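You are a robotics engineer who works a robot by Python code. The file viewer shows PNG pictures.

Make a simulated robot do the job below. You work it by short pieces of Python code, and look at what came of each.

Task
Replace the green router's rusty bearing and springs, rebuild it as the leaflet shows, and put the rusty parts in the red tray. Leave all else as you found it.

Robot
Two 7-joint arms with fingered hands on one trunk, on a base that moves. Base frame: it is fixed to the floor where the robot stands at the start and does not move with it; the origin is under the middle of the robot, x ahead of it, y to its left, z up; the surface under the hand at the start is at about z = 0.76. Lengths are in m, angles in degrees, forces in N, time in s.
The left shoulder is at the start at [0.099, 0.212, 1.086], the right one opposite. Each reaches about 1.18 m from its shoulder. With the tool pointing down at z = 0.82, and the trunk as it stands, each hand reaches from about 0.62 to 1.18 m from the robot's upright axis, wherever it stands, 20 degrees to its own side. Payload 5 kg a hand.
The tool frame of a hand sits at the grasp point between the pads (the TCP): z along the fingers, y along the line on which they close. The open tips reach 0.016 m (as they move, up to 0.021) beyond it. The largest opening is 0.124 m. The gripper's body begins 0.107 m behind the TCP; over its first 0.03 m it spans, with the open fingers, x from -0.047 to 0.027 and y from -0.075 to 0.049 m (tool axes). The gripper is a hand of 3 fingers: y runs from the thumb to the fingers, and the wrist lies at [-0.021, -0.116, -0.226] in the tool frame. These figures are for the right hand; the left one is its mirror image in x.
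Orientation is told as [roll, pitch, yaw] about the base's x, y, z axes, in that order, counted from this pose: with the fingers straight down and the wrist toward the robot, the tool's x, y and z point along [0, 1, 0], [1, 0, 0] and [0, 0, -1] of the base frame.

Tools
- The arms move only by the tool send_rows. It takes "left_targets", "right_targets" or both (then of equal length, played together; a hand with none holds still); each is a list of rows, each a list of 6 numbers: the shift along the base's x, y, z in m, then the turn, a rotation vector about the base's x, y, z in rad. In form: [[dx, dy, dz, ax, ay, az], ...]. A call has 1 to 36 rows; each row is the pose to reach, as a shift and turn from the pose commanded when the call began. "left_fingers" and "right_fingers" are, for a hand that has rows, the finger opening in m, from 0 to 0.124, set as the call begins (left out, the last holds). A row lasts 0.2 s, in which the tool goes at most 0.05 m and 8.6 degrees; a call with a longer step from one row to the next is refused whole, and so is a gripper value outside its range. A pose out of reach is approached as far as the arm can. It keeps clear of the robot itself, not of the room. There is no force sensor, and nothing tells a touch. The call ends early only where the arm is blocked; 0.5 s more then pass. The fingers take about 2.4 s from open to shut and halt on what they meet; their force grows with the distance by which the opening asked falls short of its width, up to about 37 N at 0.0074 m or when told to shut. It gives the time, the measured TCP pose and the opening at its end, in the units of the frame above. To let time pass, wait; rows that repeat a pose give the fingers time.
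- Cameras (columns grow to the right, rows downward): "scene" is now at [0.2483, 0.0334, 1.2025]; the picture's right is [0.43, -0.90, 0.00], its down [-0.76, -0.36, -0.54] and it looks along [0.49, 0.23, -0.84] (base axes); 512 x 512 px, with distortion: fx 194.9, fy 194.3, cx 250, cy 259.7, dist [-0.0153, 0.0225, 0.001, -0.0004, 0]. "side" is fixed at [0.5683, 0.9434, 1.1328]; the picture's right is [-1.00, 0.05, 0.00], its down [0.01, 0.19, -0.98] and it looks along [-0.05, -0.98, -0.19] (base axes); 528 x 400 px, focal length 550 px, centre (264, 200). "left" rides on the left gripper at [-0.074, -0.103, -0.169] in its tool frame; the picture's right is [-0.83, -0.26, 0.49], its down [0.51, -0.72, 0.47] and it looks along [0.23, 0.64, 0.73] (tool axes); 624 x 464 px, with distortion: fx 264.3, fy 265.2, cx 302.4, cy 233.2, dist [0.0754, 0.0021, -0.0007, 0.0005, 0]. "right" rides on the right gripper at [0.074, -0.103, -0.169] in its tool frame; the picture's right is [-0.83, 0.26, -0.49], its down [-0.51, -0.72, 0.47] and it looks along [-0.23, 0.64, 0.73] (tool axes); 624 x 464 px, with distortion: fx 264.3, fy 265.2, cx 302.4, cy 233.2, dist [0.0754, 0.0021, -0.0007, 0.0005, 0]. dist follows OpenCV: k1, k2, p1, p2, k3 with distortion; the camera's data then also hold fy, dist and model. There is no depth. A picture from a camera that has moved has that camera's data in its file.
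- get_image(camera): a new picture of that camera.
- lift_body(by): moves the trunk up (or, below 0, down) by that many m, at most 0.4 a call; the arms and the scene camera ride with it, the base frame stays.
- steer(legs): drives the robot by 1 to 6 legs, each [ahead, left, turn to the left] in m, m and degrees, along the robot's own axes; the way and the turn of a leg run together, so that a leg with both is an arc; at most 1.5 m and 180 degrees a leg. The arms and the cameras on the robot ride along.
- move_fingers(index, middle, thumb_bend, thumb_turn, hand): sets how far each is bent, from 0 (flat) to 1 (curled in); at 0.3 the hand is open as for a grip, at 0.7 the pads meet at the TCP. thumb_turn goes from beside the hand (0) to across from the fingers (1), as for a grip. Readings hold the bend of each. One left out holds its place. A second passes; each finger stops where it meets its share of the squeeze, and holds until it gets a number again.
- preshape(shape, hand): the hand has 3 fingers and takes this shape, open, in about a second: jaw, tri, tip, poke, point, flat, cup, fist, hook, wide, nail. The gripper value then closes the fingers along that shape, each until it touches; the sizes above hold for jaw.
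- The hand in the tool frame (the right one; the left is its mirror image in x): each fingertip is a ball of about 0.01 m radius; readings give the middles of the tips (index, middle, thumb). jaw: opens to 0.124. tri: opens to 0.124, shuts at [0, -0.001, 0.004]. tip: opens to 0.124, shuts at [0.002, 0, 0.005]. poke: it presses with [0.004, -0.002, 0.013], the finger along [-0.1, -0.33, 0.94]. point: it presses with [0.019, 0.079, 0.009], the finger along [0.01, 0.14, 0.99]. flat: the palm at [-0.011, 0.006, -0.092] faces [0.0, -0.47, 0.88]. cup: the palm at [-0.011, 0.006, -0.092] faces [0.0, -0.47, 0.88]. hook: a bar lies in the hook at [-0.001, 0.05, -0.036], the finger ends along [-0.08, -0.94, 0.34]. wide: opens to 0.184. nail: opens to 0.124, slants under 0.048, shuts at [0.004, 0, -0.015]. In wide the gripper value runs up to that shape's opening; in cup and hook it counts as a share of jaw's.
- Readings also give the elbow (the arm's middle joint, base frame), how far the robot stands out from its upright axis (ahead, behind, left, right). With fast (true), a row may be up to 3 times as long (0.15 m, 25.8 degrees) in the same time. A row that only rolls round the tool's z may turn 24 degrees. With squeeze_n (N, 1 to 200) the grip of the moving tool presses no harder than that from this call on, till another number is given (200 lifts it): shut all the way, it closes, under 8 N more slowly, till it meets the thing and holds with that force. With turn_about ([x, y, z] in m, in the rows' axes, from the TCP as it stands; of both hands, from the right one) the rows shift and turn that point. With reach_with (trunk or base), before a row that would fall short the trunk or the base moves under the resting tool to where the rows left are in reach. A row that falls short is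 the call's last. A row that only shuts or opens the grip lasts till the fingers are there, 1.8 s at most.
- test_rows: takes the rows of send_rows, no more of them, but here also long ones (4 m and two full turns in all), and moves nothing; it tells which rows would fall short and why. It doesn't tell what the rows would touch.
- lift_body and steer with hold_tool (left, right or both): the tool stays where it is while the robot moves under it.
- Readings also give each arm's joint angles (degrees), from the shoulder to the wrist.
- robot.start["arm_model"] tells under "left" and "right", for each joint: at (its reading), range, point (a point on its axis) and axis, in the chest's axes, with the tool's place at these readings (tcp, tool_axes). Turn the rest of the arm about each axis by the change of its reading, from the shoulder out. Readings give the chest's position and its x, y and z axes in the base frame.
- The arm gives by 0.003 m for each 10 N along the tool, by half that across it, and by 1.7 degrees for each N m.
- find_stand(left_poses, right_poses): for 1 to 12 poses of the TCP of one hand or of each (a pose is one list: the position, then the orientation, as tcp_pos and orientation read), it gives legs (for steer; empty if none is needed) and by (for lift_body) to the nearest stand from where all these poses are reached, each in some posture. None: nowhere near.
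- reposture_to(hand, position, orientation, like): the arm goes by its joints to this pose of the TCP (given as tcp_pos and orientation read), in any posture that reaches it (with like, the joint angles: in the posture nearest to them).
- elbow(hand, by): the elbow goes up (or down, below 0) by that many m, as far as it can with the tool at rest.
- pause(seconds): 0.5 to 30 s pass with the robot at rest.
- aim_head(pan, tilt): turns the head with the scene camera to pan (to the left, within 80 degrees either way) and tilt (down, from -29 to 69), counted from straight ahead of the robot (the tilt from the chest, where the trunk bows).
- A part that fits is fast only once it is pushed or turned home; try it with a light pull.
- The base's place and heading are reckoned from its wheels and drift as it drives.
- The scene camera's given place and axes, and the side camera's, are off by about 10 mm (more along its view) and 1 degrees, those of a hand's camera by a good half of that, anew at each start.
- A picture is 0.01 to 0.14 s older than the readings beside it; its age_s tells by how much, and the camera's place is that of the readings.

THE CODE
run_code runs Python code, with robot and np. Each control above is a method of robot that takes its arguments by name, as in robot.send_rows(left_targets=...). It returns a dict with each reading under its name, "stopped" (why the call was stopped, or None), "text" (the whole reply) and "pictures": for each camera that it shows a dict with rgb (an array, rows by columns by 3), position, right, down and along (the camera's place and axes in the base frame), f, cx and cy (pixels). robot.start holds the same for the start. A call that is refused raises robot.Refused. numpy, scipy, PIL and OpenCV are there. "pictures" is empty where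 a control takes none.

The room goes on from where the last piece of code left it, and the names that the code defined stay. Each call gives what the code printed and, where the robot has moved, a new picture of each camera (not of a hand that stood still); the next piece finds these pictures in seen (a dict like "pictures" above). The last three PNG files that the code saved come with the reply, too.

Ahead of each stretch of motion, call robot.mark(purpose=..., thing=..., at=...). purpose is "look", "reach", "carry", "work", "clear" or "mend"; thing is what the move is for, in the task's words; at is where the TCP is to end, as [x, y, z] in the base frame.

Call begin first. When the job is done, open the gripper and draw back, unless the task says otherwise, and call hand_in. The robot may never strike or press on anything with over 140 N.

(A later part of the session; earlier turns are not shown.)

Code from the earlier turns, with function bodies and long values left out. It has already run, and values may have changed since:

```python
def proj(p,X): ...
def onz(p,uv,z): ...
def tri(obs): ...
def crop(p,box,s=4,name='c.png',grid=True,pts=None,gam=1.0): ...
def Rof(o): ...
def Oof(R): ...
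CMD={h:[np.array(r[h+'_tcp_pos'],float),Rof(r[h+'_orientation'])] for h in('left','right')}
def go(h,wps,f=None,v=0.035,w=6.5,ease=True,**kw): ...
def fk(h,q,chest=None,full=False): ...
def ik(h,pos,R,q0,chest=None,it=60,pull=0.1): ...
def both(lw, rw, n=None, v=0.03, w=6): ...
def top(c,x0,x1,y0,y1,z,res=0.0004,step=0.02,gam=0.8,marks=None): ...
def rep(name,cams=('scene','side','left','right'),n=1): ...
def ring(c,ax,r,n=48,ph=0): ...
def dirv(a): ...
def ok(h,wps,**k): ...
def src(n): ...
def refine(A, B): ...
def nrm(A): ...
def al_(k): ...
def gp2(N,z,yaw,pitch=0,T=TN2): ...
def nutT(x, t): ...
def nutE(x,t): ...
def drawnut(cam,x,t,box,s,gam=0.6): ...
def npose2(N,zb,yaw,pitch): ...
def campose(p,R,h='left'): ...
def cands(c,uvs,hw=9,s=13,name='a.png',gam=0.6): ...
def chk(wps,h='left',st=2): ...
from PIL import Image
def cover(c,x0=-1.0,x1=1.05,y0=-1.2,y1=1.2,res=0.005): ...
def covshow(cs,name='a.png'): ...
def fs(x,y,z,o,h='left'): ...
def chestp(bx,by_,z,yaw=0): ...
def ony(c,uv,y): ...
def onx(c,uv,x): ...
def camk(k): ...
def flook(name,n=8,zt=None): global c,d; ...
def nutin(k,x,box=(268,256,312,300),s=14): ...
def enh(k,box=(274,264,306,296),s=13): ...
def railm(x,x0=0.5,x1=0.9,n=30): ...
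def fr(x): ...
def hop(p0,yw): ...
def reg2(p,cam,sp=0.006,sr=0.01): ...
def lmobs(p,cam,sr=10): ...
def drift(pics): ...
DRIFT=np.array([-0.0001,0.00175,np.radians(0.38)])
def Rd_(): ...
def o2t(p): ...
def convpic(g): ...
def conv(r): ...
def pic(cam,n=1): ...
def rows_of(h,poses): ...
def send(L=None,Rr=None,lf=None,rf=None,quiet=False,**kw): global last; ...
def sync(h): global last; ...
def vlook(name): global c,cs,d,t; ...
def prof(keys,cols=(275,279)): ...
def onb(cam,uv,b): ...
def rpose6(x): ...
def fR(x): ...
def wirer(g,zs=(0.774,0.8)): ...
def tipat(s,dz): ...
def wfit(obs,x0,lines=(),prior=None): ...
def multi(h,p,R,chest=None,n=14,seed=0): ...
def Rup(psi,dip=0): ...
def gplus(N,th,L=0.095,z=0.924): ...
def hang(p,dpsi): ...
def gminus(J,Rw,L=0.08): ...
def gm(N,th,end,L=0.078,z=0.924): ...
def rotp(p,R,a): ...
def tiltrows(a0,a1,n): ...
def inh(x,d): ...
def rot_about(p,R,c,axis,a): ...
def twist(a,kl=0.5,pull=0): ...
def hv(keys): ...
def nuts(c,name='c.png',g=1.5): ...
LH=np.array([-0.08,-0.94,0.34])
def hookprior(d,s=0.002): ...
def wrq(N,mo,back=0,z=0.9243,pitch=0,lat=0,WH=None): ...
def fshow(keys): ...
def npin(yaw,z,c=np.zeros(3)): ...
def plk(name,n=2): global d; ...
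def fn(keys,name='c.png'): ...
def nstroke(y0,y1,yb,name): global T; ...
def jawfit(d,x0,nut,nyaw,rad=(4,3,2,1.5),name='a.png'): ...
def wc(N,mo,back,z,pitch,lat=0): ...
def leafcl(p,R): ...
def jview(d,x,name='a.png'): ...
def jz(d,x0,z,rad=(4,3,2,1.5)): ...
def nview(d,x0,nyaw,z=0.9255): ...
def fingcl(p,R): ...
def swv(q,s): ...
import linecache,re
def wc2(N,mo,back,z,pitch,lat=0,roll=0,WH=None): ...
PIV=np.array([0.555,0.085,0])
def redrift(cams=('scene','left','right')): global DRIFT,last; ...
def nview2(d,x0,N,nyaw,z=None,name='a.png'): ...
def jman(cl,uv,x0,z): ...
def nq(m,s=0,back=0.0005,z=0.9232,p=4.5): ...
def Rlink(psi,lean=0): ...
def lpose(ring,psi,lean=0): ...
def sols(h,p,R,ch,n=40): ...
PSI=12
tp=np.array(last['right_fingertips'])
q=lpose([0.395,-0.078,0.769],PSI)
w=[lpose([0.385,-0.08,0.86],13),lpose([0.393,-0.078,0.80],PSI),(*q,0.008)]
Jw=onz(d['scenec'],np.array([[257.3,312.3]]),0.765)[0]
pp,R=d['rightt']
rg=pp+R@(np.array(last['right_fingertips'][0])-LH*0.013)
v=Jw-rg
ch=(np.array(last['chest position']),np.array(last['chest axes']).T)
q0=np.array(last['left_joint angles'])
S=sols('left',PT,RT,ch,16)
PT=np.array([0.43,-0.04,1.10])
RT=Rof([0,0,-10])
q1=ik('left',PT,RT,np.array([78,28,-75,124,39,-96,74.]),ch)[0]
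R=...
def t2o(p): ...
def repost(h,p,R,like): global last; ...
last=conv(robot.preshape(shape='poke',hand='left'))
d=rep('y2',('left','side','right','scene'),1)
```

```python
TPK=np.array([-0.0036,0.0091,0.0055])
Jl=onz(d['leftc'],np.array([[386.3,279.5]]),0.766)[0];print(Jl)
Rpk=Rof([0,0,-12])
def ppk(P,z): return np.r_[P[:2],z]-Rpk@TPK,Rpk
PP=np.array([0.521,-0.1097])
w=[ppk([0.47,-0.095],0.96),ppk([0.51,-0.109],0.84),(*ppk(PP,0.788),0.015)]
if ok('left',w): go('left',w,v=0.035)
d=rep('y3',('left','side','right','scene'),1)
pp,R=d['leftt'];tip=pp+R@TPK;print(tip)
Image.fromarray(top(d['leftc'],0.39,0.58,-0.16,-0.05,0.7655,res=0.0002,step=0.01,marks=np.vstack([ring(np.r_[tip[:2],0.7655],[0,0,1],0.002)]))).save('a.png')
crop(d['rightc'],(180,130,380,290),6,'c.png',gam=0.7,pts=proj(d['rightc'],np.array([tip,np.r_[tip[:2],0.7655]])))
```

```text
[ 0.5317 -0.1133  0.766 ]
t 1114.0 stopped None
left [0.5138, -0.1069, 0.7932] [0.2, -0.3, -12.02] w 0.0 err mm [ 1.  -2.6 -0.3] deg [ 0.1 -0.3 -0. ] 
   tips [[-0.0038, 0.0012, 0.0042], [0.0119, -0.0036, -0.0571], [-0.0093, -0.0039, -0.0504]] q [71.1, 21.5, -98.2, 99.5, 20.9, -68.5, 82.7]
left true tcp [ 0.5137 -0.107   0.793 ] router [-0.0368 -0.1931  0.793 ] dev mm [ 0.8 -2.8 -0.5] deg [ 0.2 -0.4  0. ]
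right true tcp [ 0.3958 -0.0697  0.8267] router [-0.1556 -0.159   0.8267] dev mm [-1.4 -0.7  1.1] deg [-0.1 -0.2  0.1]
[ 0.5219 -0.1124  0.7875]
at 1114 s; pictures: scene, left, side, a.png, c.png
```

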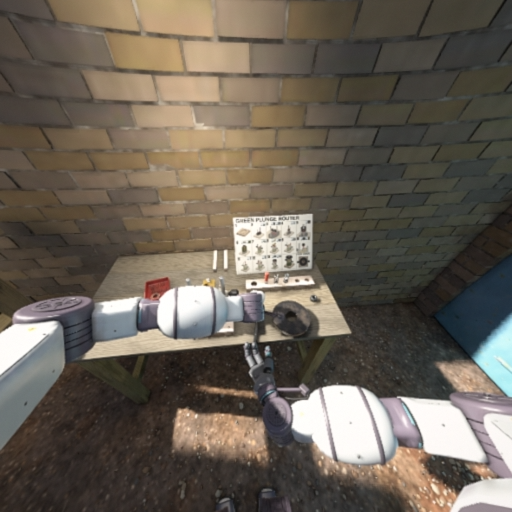

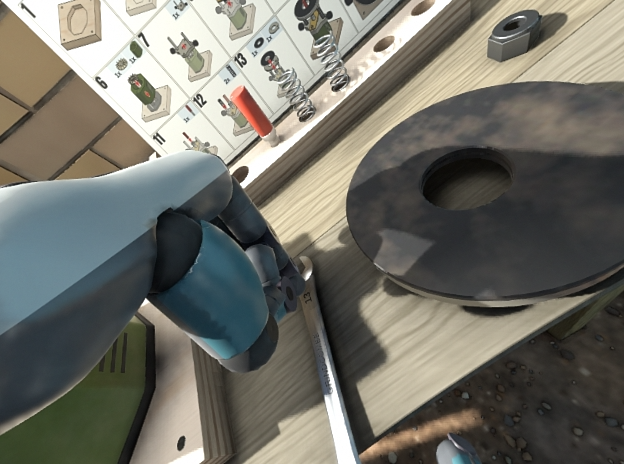

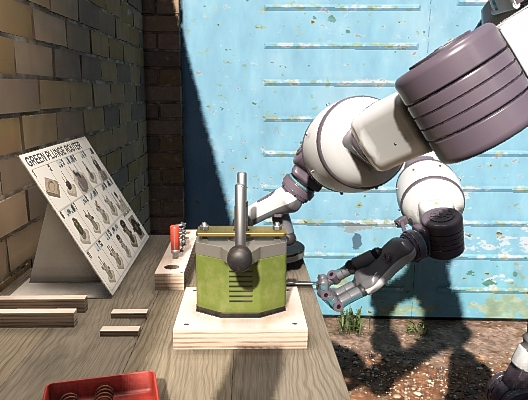

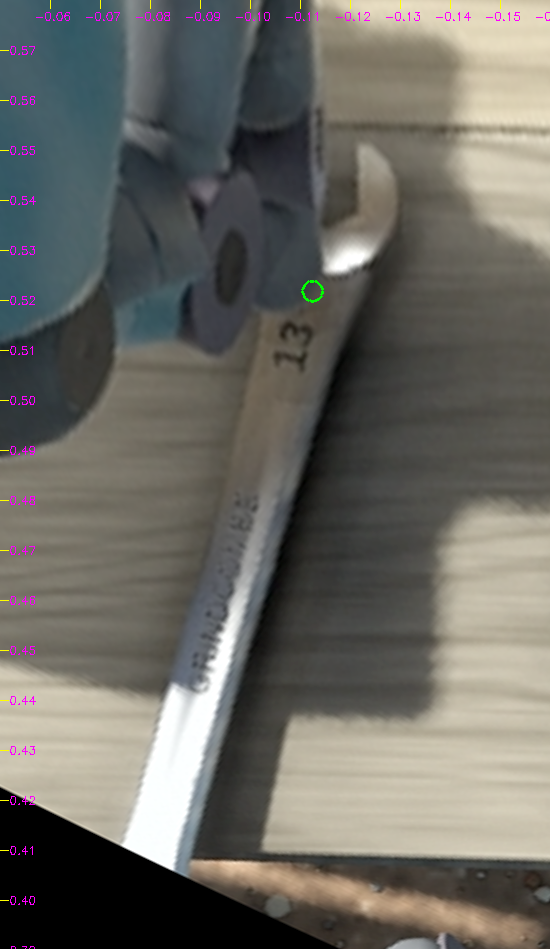

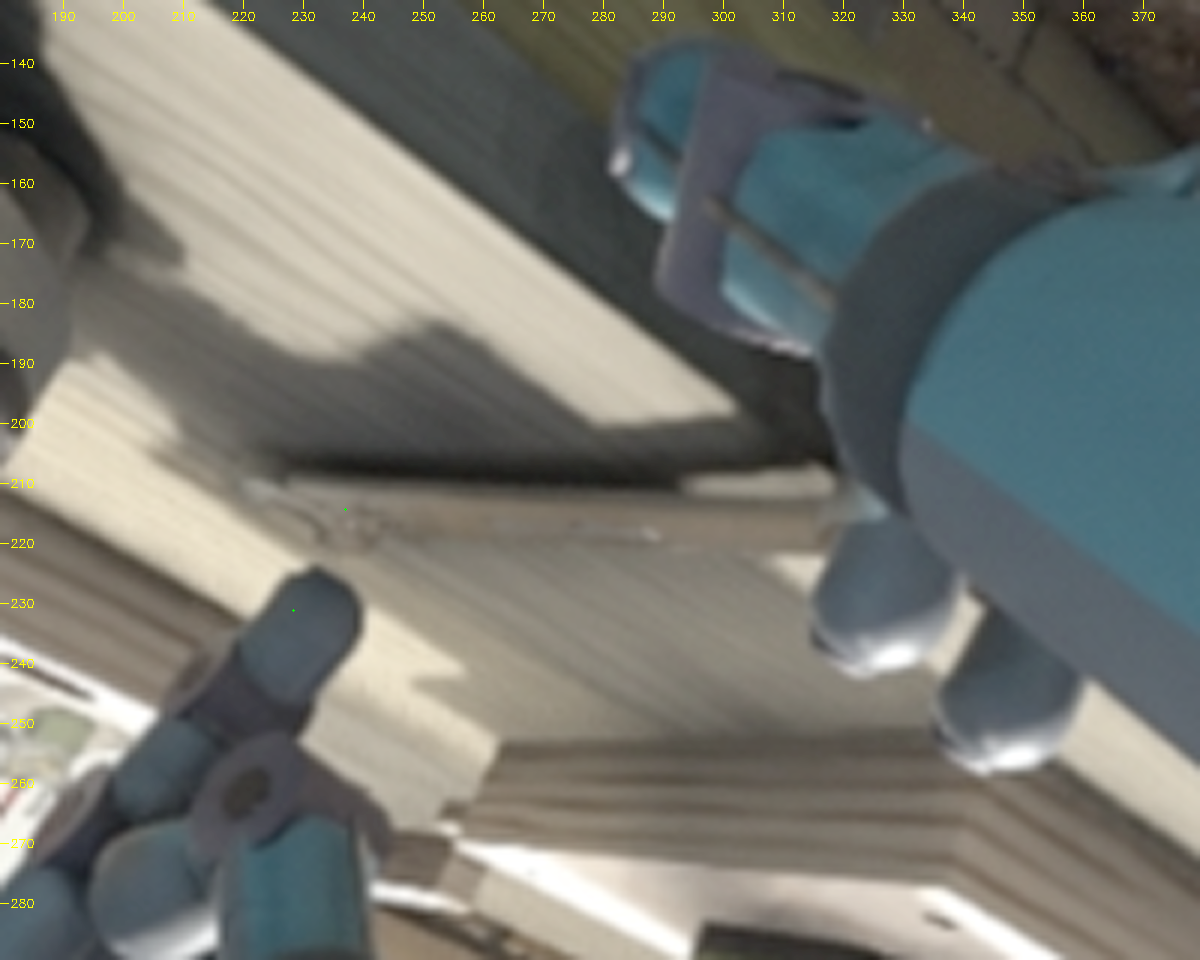

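```python
p,R=CMD['left'];w=[(p+[0,0.002,-0.008],R),(p+[0,0.002,-0.0165],R)]
go('left',w,v=0.005,squeeze_n=200)
RG0=np.array([0.395,-0.078,0.769])
def pull(dz,tw=0,dx=0,lean=0): return lpose(RG0+[dx,0,-dz],PSI+tw,lean)
robot.mark(purpose='mend',thing='wrench (draw the finger out of its ring)',at=pull(0.035)[0].tolist())
go('right',[pull(0.005),pull(0.010,5),pull(0.014,10)],v=0.003,w=2.5)
def plk2(name):
    global d
    d=rep(name,('left','side','right'),1);print('L',last['left_fingertips'][0],np.array(last['left_tcp_pos'])-CMD['left'][0])
    A=crop(d['sidec'],(285,260,355,320),10,None,gam=0.8);B=crop(d['rightc'],(220,170,370,270),6,None,gam=0.7)
    Image.fromarray(np.hstack([A,B])).save('a.png')
plk2('y4')
```

```text
t 1115.7 stopped None
left [0.5142, -0.1036, 0.78] [-0.1, -0.6, -11.92] w 0.0 err mm [ 1.4 -1.3  3. ] deg [-0.2 -0.6  0.1] 
   tips [[-0.005, 0.0002, 0.0027], [0.0119, -0.0036, -0.0571], [-0.0079, -0.005, -0.0498]] q [70.7, 21.5, -98.9, 98.4, 19.9, -67.1, 83.4]
t 1117.8 stopped None
right [0.3953, -0.0704, 0.8142] [-168.2, 69.5, 34.48] w 0.0394 err mm [-0.4 -1.7  2.6] deg [-0.3 -0.4 -0.3] 
   tips [[0.012, 0.0395, -0.0198], [-0.0148, 0.0464, -0.0122], [0.0624, 0.0591, -0.0517]] q [33.8, 47.6, -89.2, 113.0, -59.8, -51.8, -70.5]
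left true tcp [ 0.5135 -0.1052  0.7799] router [-0.037  -0.1913  0.7799] dev mm [ 0.7 -2.9  2.9] deg [-0.1 -0.6  0.1]
right true tcp [ 0.3958 -0.0699  0.8147] router [-0.1557 -0.1591  0.8147] dev mm [ 0.1 -1.1  3. ] deg [-0.4 -0.4 -0.1]
L [-0.004, 0.0018, 0.0039] [ 0.001  -0.0017  0.003 ]
at 1118 s; pictures: scene, right, left, side, a.png
```

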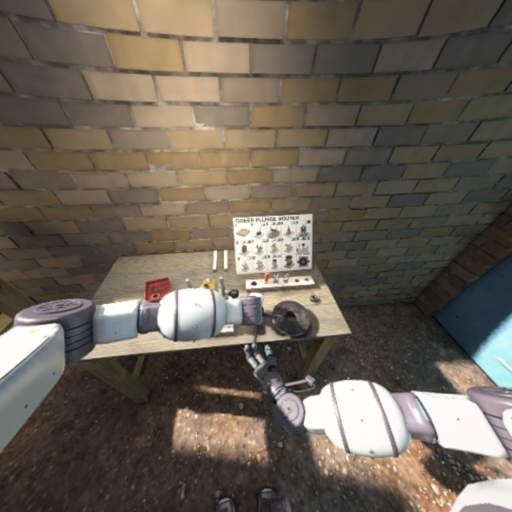

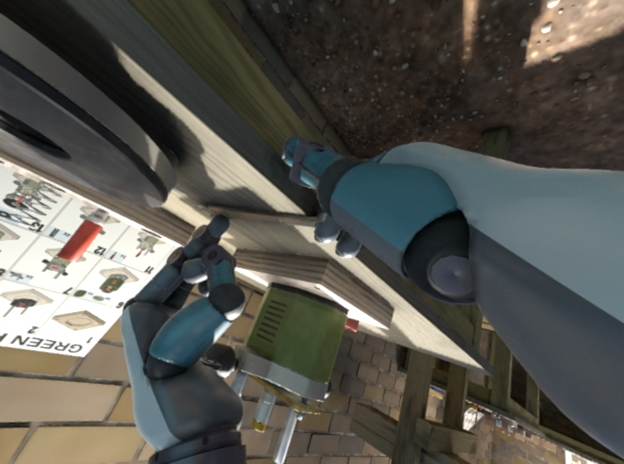

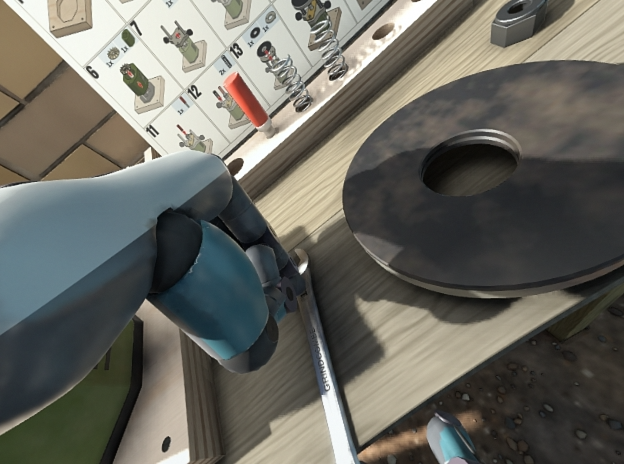

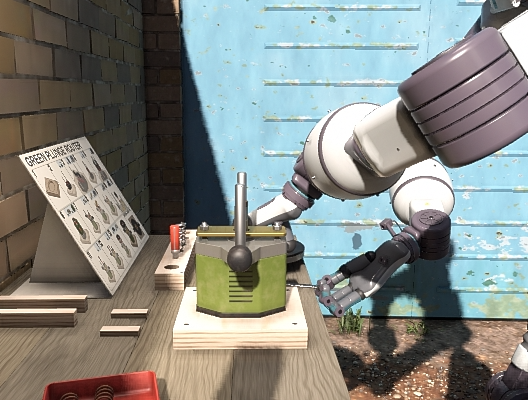

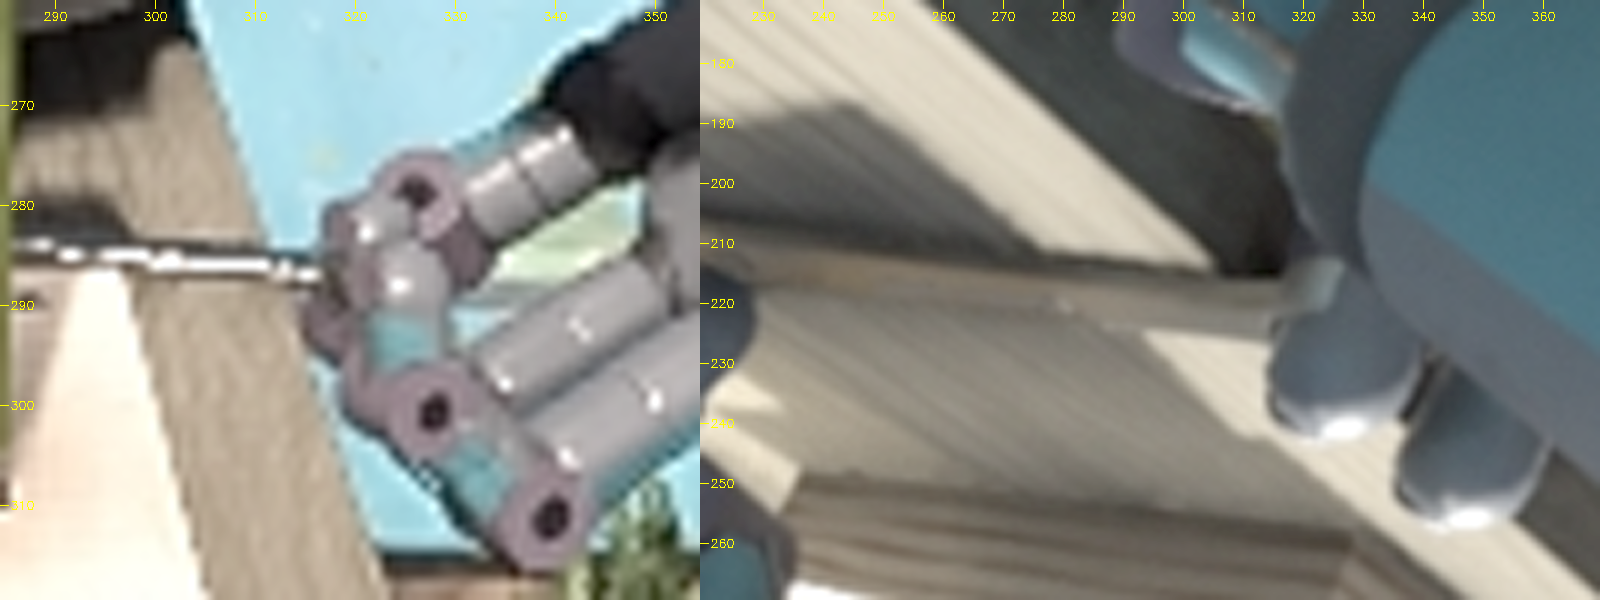

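```python
go('right',[pull(0.018,4),pull(0.022,10)],v=0.002,w=2.5)
plk2('y5')
```

```text
t 1119.8 stopped None
right [0.3967, -0.0689, 0.8114] [-167.9, 69.4, 34.98] w 0.0391 err mm [ 1.  -0.2  7.8] deg [-0.2 -0.4 -0. ] 
   tips [[0.0115, 0.0382, -0.0202], [-0.0148, 0.0464, -0.0122], [0.0624, 0.0591, -0.0517]] q [33.5, 47.4, -88.8, 112.3, -60.3, -51.3, -69.9]
left true tcp [ 0.5143 -0.1044  0.7798] router [-0.0363 -0.1905  0.7798] dev mm [ 1.5 -2.1  2.8] deg [-0.2 -0.3  0.1]
right true tcp [ 0.396  -0.0692  0.8107] router [-0.1554 -0.1584  0.8107] dev mm [ 0.3 -0.5  7.1] deg [-0.1 -0.6 -0.1]
L [-0.0053, 0.0014, 0.004] [ 0.0001 -0.0017  0.003 ]
at 1120 s; pictures: scene, right, side, a.png
```

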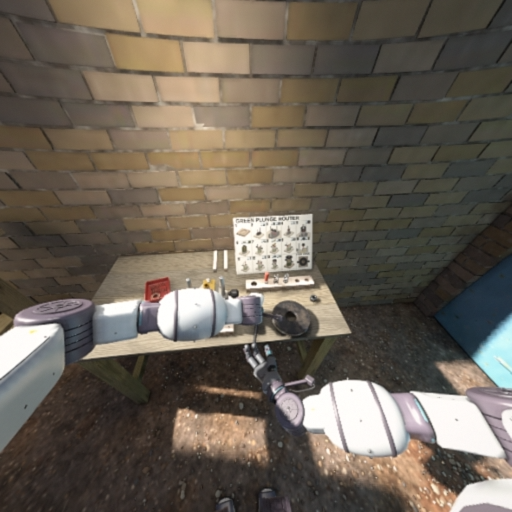

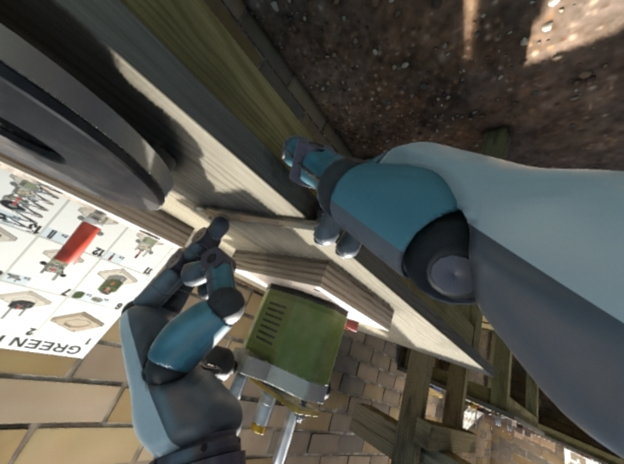

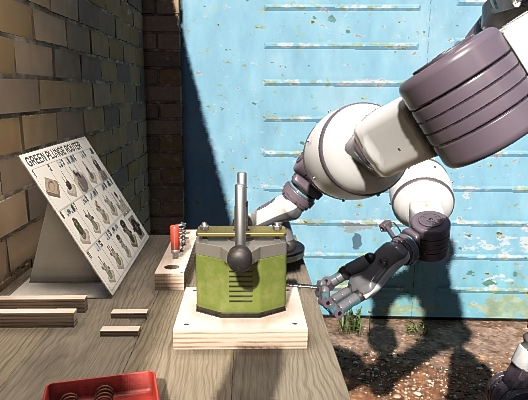

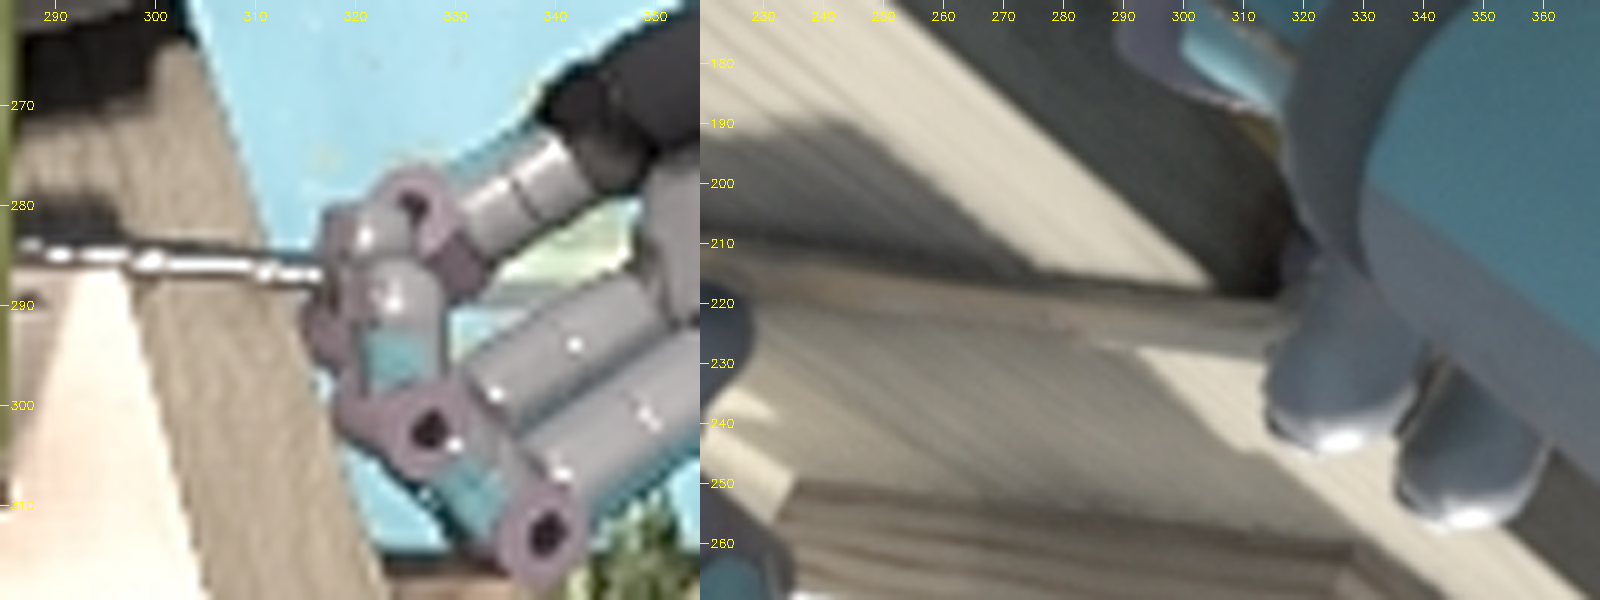

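```python
go('right',[pull(0.024,3),pull(0.026,13),pull(0.028,6)],v=0.002,w=3)
plk2('y6')
```

```text
t 1122.3 stopped None
right [0.3977, -0.0679, 0.8113] [-169.8, 69.4, 29.48] w 0.0391 err mm [ 1.4  0.9 13.7] deg [-0.8 -0.7  0.2] 
   tips [[0.0103, 0.0384, -0.0204], [-0.0148, 0.0464, -0.0122], [0.0624, 0.0591, -0.0517]] q [32.9, 45.7, -88.6, 112.1, -58.5, -55.3, -71.8]
left true tcp [ 0.5121 -0.1047  0.7798] router [-0.0385 -0.1908  0.7798] dev mm [-0.8 -2.4  2.8] deg [-0.2 -0.3  0.1]
right true tcp [ 0.3969 -0.068   0.811 ] router [-0.1546 -0.1572  0.811 ] dev mm [ 0.5  0.8 13.4] deg [-0.9 -0.8  0.4]
L [-0.0054, 0.0003, 0.0039] [-0.0013 -0.0022  0.0026]
at 1122 s; pictures: scene, right, side, a.png
```

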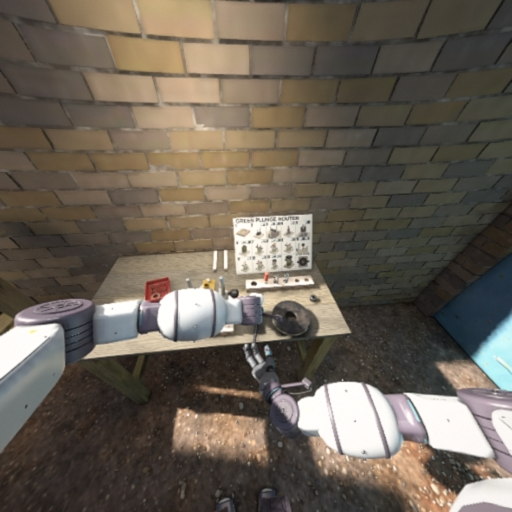

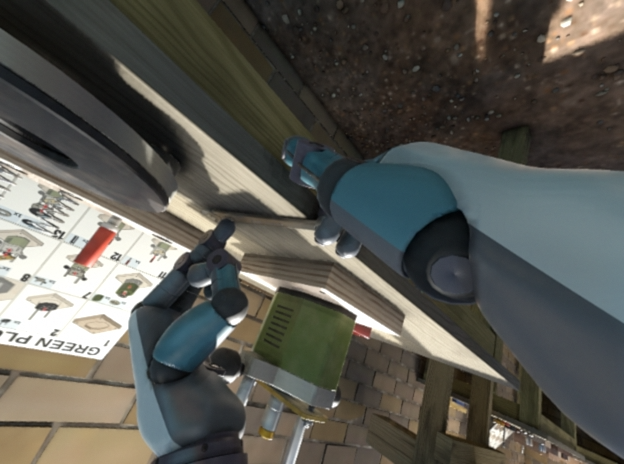

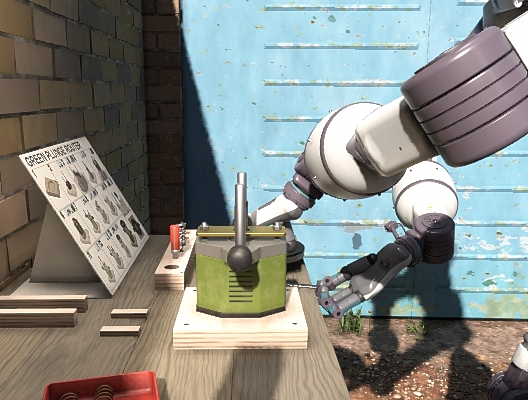

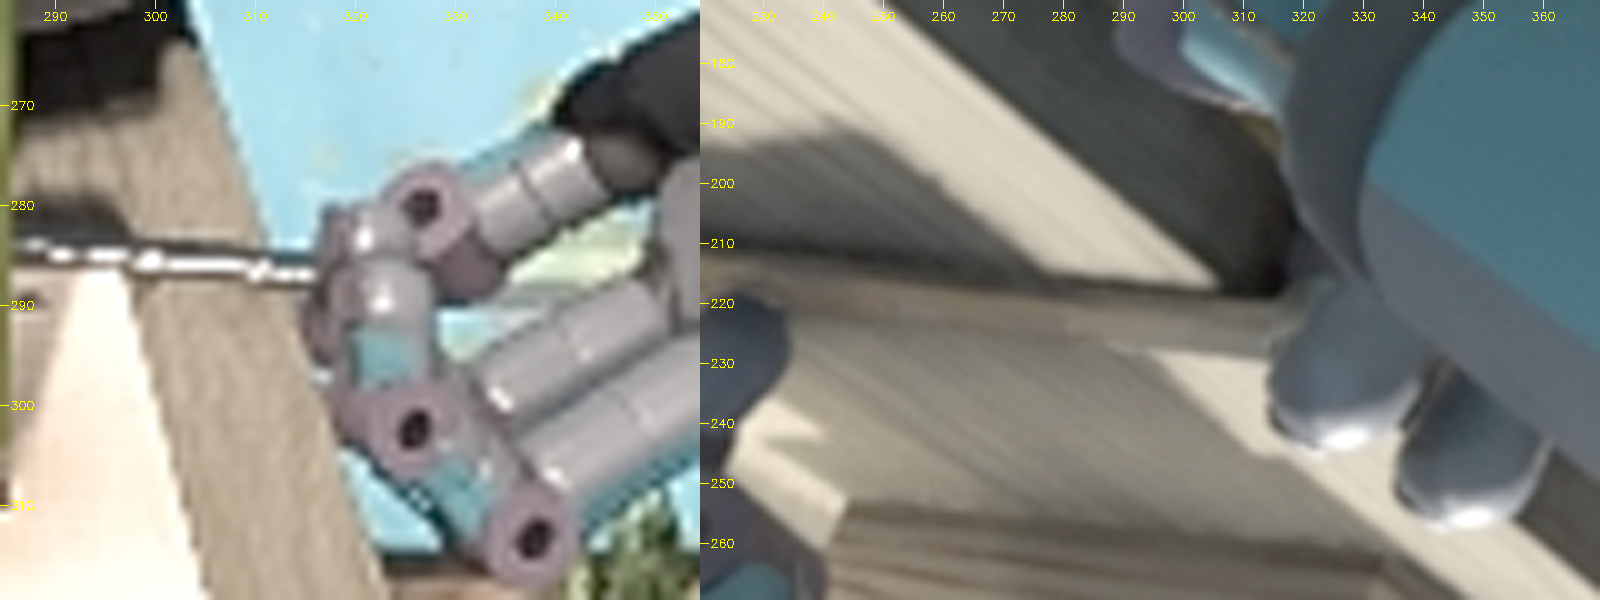

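```python
TIPc=np.array([0.0112,0.0386,-0.0202])
def tpose(x,yy,z,psi,lean):
    R=Rlink(psi,-lean);return np.array([x,yy,z])-R@TIPc,R
p,R=CMD['right'];print(p+R@TIPc)
u=dirv(-13.8)
T0=np.array([0.3953,-0.0785]);T1=T0-u[:2]*0.018
def lq(lean,ten,back=0,psi=14): return tpose(T1[0]-back*dirv(psi)[0],T1[1]-back*dirv(psi)[1],0.7674-0.009*np.sin(np.radians(lean))-ten,psi,lean)
w1=[tpose(*T0,0.7690,15,0)]
pl,Rl=CMD['left']
go('right',w1,v=0.005,w=2)
L_,R_=both([(pl+[0,0,0.002],Rl),(pl-u*0.018+[0,0,0.002],Rl),(pl-u*0.018+[0,0,-0.002],Rl)],[tpose(*T0,0.7695,14,0),tpose(*T1,0.7695,14,0),tpose(*T1,0.767,14,2)],v=0.004,w=2)
send(L_,R_)
w=[lq(8,0.005),lq(16,0.007),lq(24,0.007)]
if ok('right',w+[lq(45,0.01)]): go('right',w,v=0.006,w=2.5)
plk2('y7')
```

```text
[ 0.3934 -0.078   0.7537]
t 1124.1 stopped None
right [0.3974, -0.0693, 0.8201] [-168.1, 69.2, 28.18] w 0.0402 err mm [-1.3  0.1  7.2] deg [-0.2 -0.6  0.3] 
   tips [[0.0113, 0.0464, -0.0192], [-0.0148, 0.0464, -0.0122], [0.0624, 0.0591, -0.0517]] q [32.1, 45.0, -87.5, 113.4, -57.1, -58.5, -73.0]
t 1126.2 stopped None
left [0.4954, -0.0982, 0.7792] [-0.3, -0.4, -12.02] w 0.0 err mm [ 0.  -0.2  4.2] deg [-0.4 -0.3 -0. ] 
   tips [[-0.0033, 0.0019, 0.0044], [0.0119, -0.0036, -0.0571], [-0.0081, -0.0035, -0.0502]] q [69.5, 22.6, -98.9, 100.9, 18.6, -68.3, 84.1]
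right [0.3828, -0.0661, 0.816] [-169.0, 67.1, 26.28] w 0.0402 err mm [ 2.9 -0.5  4.9] deg [-0.1 -0.7  0.3] 
   tips [[0.0118, 0.043, -0.0195], [-0.0148, 0.0464, -0.0122], [0.0624, 0.0591, -0.0517]] q [29.9, 43.8, -87.5, 112.2, -61.6, -60.8, -71.1]
t 1129.0 stopped None
right [0.3647, -0.0702, 0.8093] [-175.2, 45.8, 20.68] w 0.0402 err mm [ 1.1 -0.6 10.1] deg [-0.1 -0.2 -0.1] 
   tips [[0.012, 0.0418, -0.0188], [-0.0148, 0.0464, -0.0122], [0.0624, 0.0591, -0.0517]] q [27.8, 38.1, -89.6, 96.9, -90.1, -70.8, -52.1]
left true tcp [ 0.4959 -0.0995  0.7811] router [-0.0548 -0.1861  0.7811] dev mm [ 0.5 -1.6  6.1] deg [-0.3 -0.4  0. ]
right true tcp [ 0.3644 -0.0701  0.808 ] router [-0.187  -0.1602  0.808 ] dev mm [ 0.8 -0.4  8.8] deg [-0.2 -0.3 -0.1]
L [-0.0051, -0.0014, 0.0023] [ 0.0009 -0.0013  0.0073]
at 1130 s; pictures: scene, right, left, side, a.png
```

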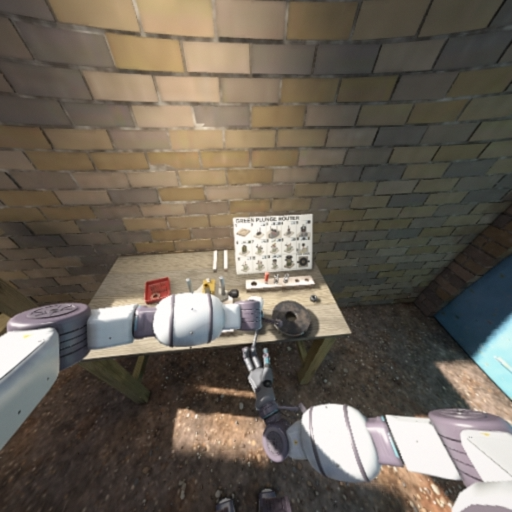

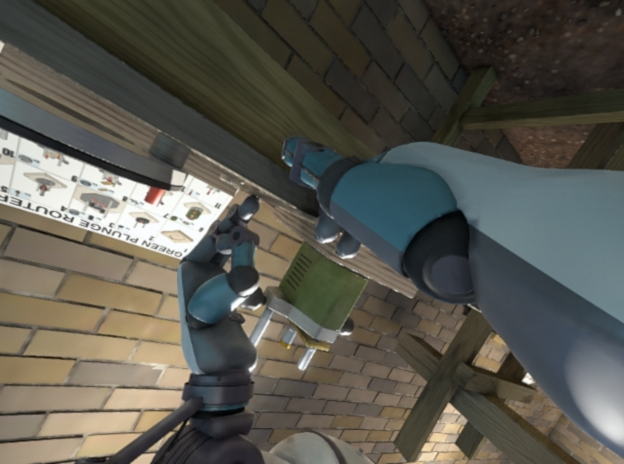

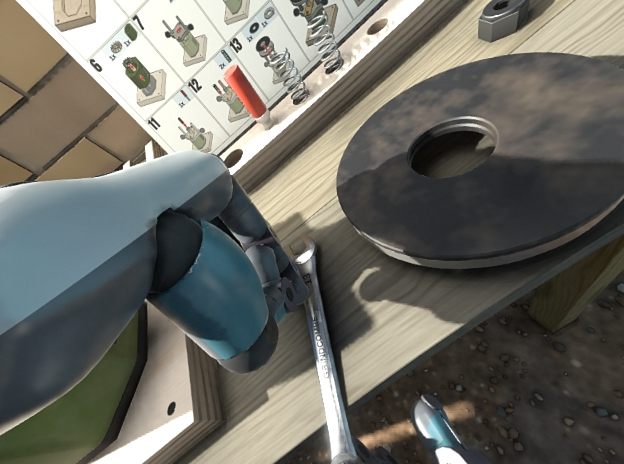

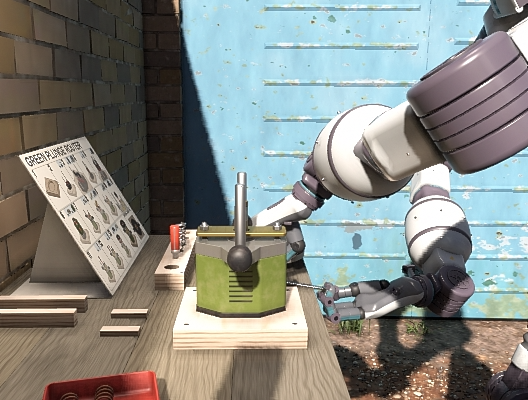

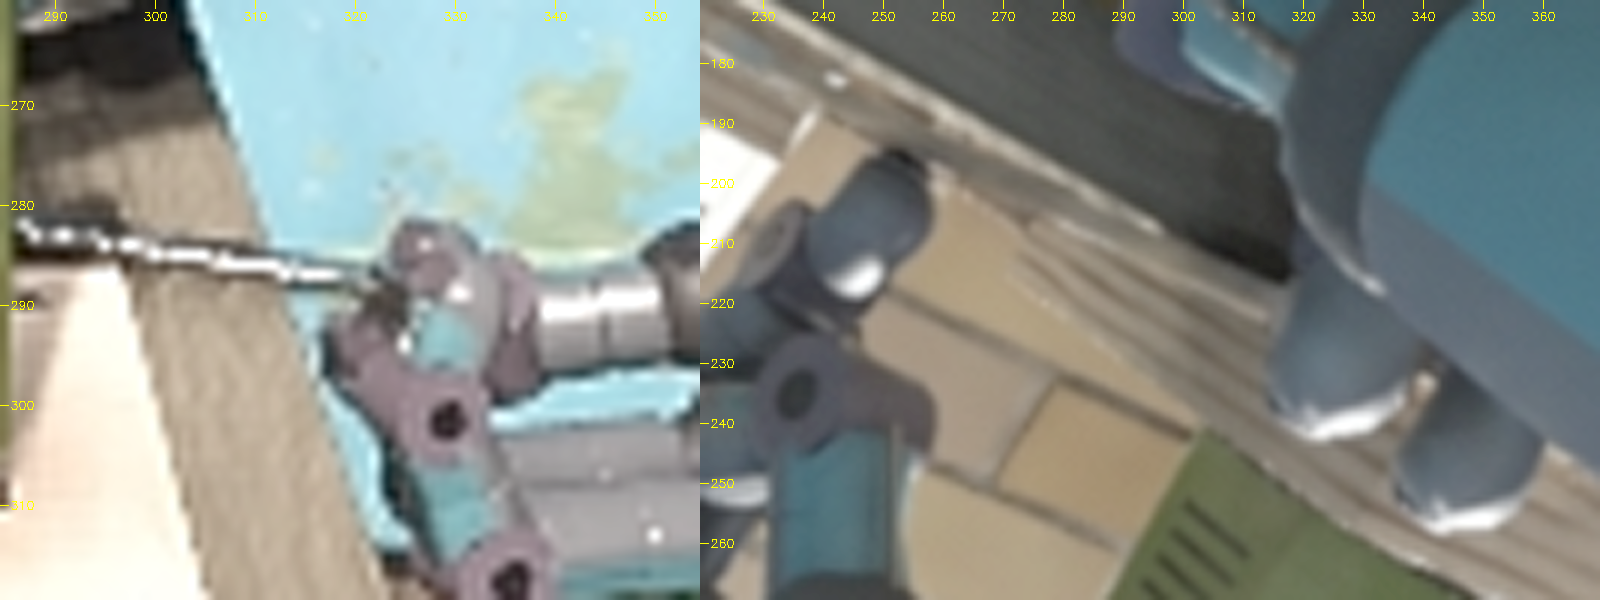

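```python
w=[lq(31,0.006,0.001),lq(38,0.006,0.002),lq(45,0.006,0.003)]
if ok('right',w): go('right',w,v=0.006,w=2.0)
plk2('y8')
```

```text
t 1132.7 stopped None
right [0.3464, -0.0744, 0.7958] [-177.2, 25.7, 19.58] w 0.0402 err mm [-0.3 -0.6  5.7] deg [ 0.2  0.7 -0. ] 
   tips [[0.0121, 0.0435, -0.0185], [-0.0148, 0.0464, -0.0122], [0.0624, 0.0591, -0.0517]] q [28.3, 29.9, -91.3, 78.2, -107.2, -87.2, -38.8]
left true tcp [ 0.4948 -0.1004  0.7844] router [-0.0559 -0.187   0.7844] dev mm [-0.6 -2.4  9.4] deg [-0.5  0.  -0. ]
right true tcp [ 0.3478 -0.0737  0.7948] router [-0.2035 -0.1643  0.7948] dev mm [1.1 0.1 4.7] deg [0.3 0.6 0. ]
L [-0.0075, -0.0113, -0.0028] [-0.0006 -0.001   0.0097]
at 1133 s; pictures: scene, right, left, side, a.png
```

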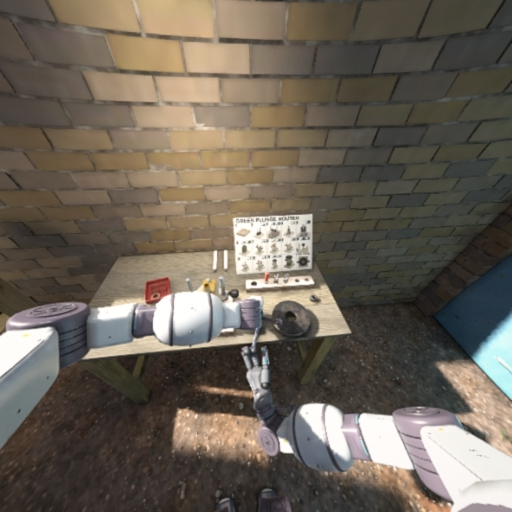

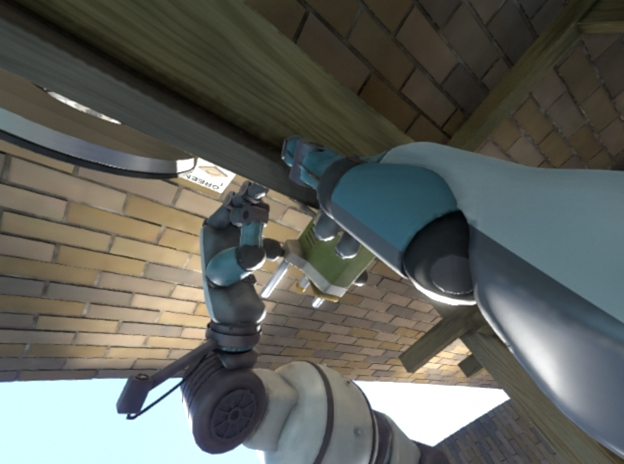

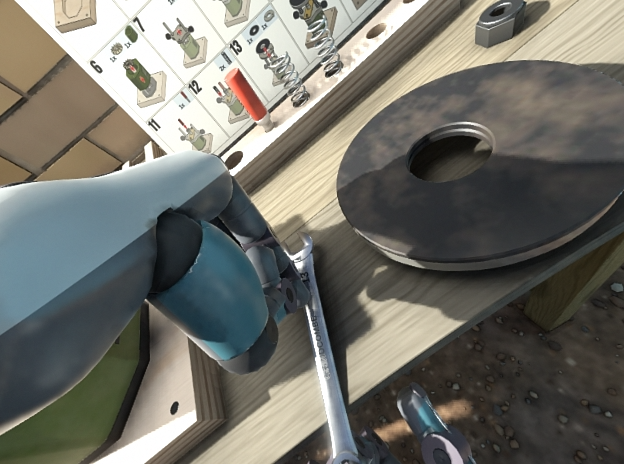

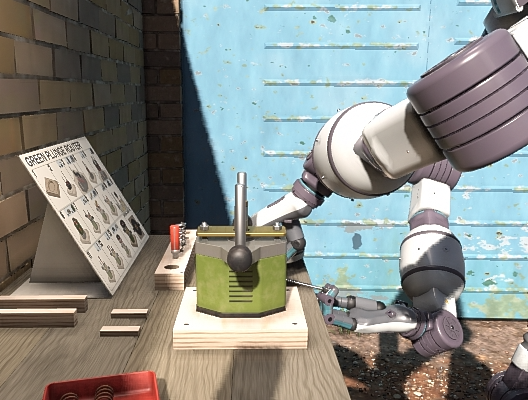

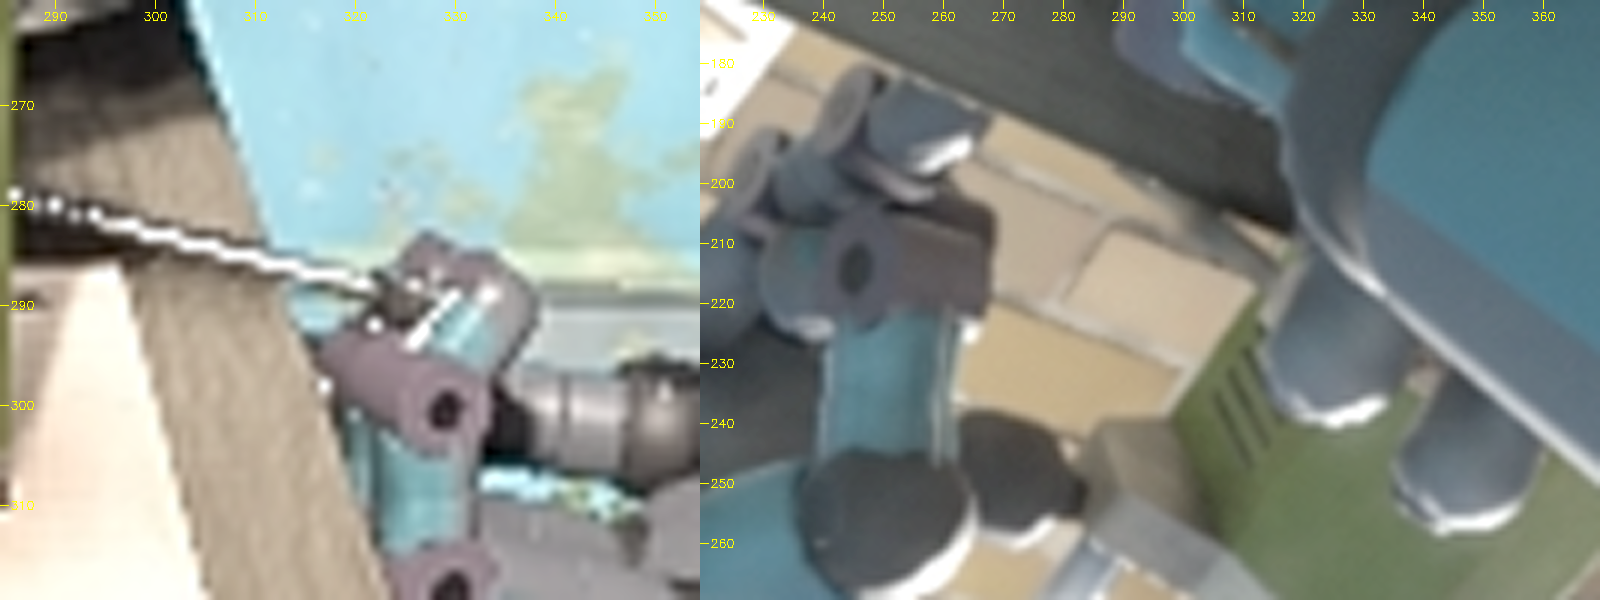

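```python
w=[lq(35,0.002,0.002),lq(22,0.001,0.001),lq(12,0.0,0.0)]
if ok('right',w): go('right',w,v=0.01,w=3.5)
plk2('y9')
ks=sorted([k for k in linecache.cache if k.startswith('code')],key=lambda k:int(re.sub(r'\D','',k) or 0))
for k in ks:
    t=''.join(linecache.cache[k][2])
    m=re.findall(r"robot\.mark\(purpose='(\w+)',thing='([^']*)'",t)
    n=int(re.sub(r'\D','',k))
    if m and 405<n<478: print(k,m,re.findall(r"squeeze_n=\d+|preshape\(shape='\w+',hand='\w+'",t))
```

```text
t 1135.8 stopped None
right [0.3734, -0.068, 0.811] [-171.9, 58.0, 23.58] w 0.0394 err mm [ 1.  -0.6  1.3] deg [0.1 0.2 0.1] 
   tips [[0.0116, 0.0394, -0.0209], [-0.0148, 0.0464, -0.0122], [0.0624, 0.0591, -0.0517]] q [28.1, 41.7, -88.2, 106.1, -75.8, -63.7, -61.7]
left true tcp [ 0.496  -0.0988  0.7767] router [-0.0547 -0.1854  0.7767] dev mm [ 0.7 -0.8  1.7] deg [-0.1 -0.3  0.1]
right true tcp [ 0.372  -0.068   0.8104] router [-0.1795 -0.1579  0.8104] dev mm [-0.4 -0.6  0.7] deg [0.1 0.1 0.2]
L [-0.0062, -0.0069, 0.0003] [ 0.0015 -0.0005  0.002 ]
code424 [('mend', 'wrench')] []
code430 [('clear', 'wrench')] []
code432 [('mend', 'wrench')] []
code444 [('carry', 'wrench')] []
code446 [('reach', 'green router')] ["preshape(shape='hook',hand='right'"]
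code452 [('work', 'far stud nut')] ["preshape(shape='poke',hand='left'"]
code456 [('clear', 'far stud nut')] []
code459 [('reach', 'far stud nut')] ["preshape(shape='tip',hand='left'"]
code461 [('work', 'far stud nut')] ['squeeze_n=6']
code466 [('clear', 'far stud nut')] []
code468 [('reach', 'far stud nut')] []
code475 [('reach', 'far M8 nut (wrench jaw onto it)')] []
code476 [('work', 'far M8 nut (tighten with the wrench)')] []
at 1136 s; pictures: scene, right, left, side, a.png
```

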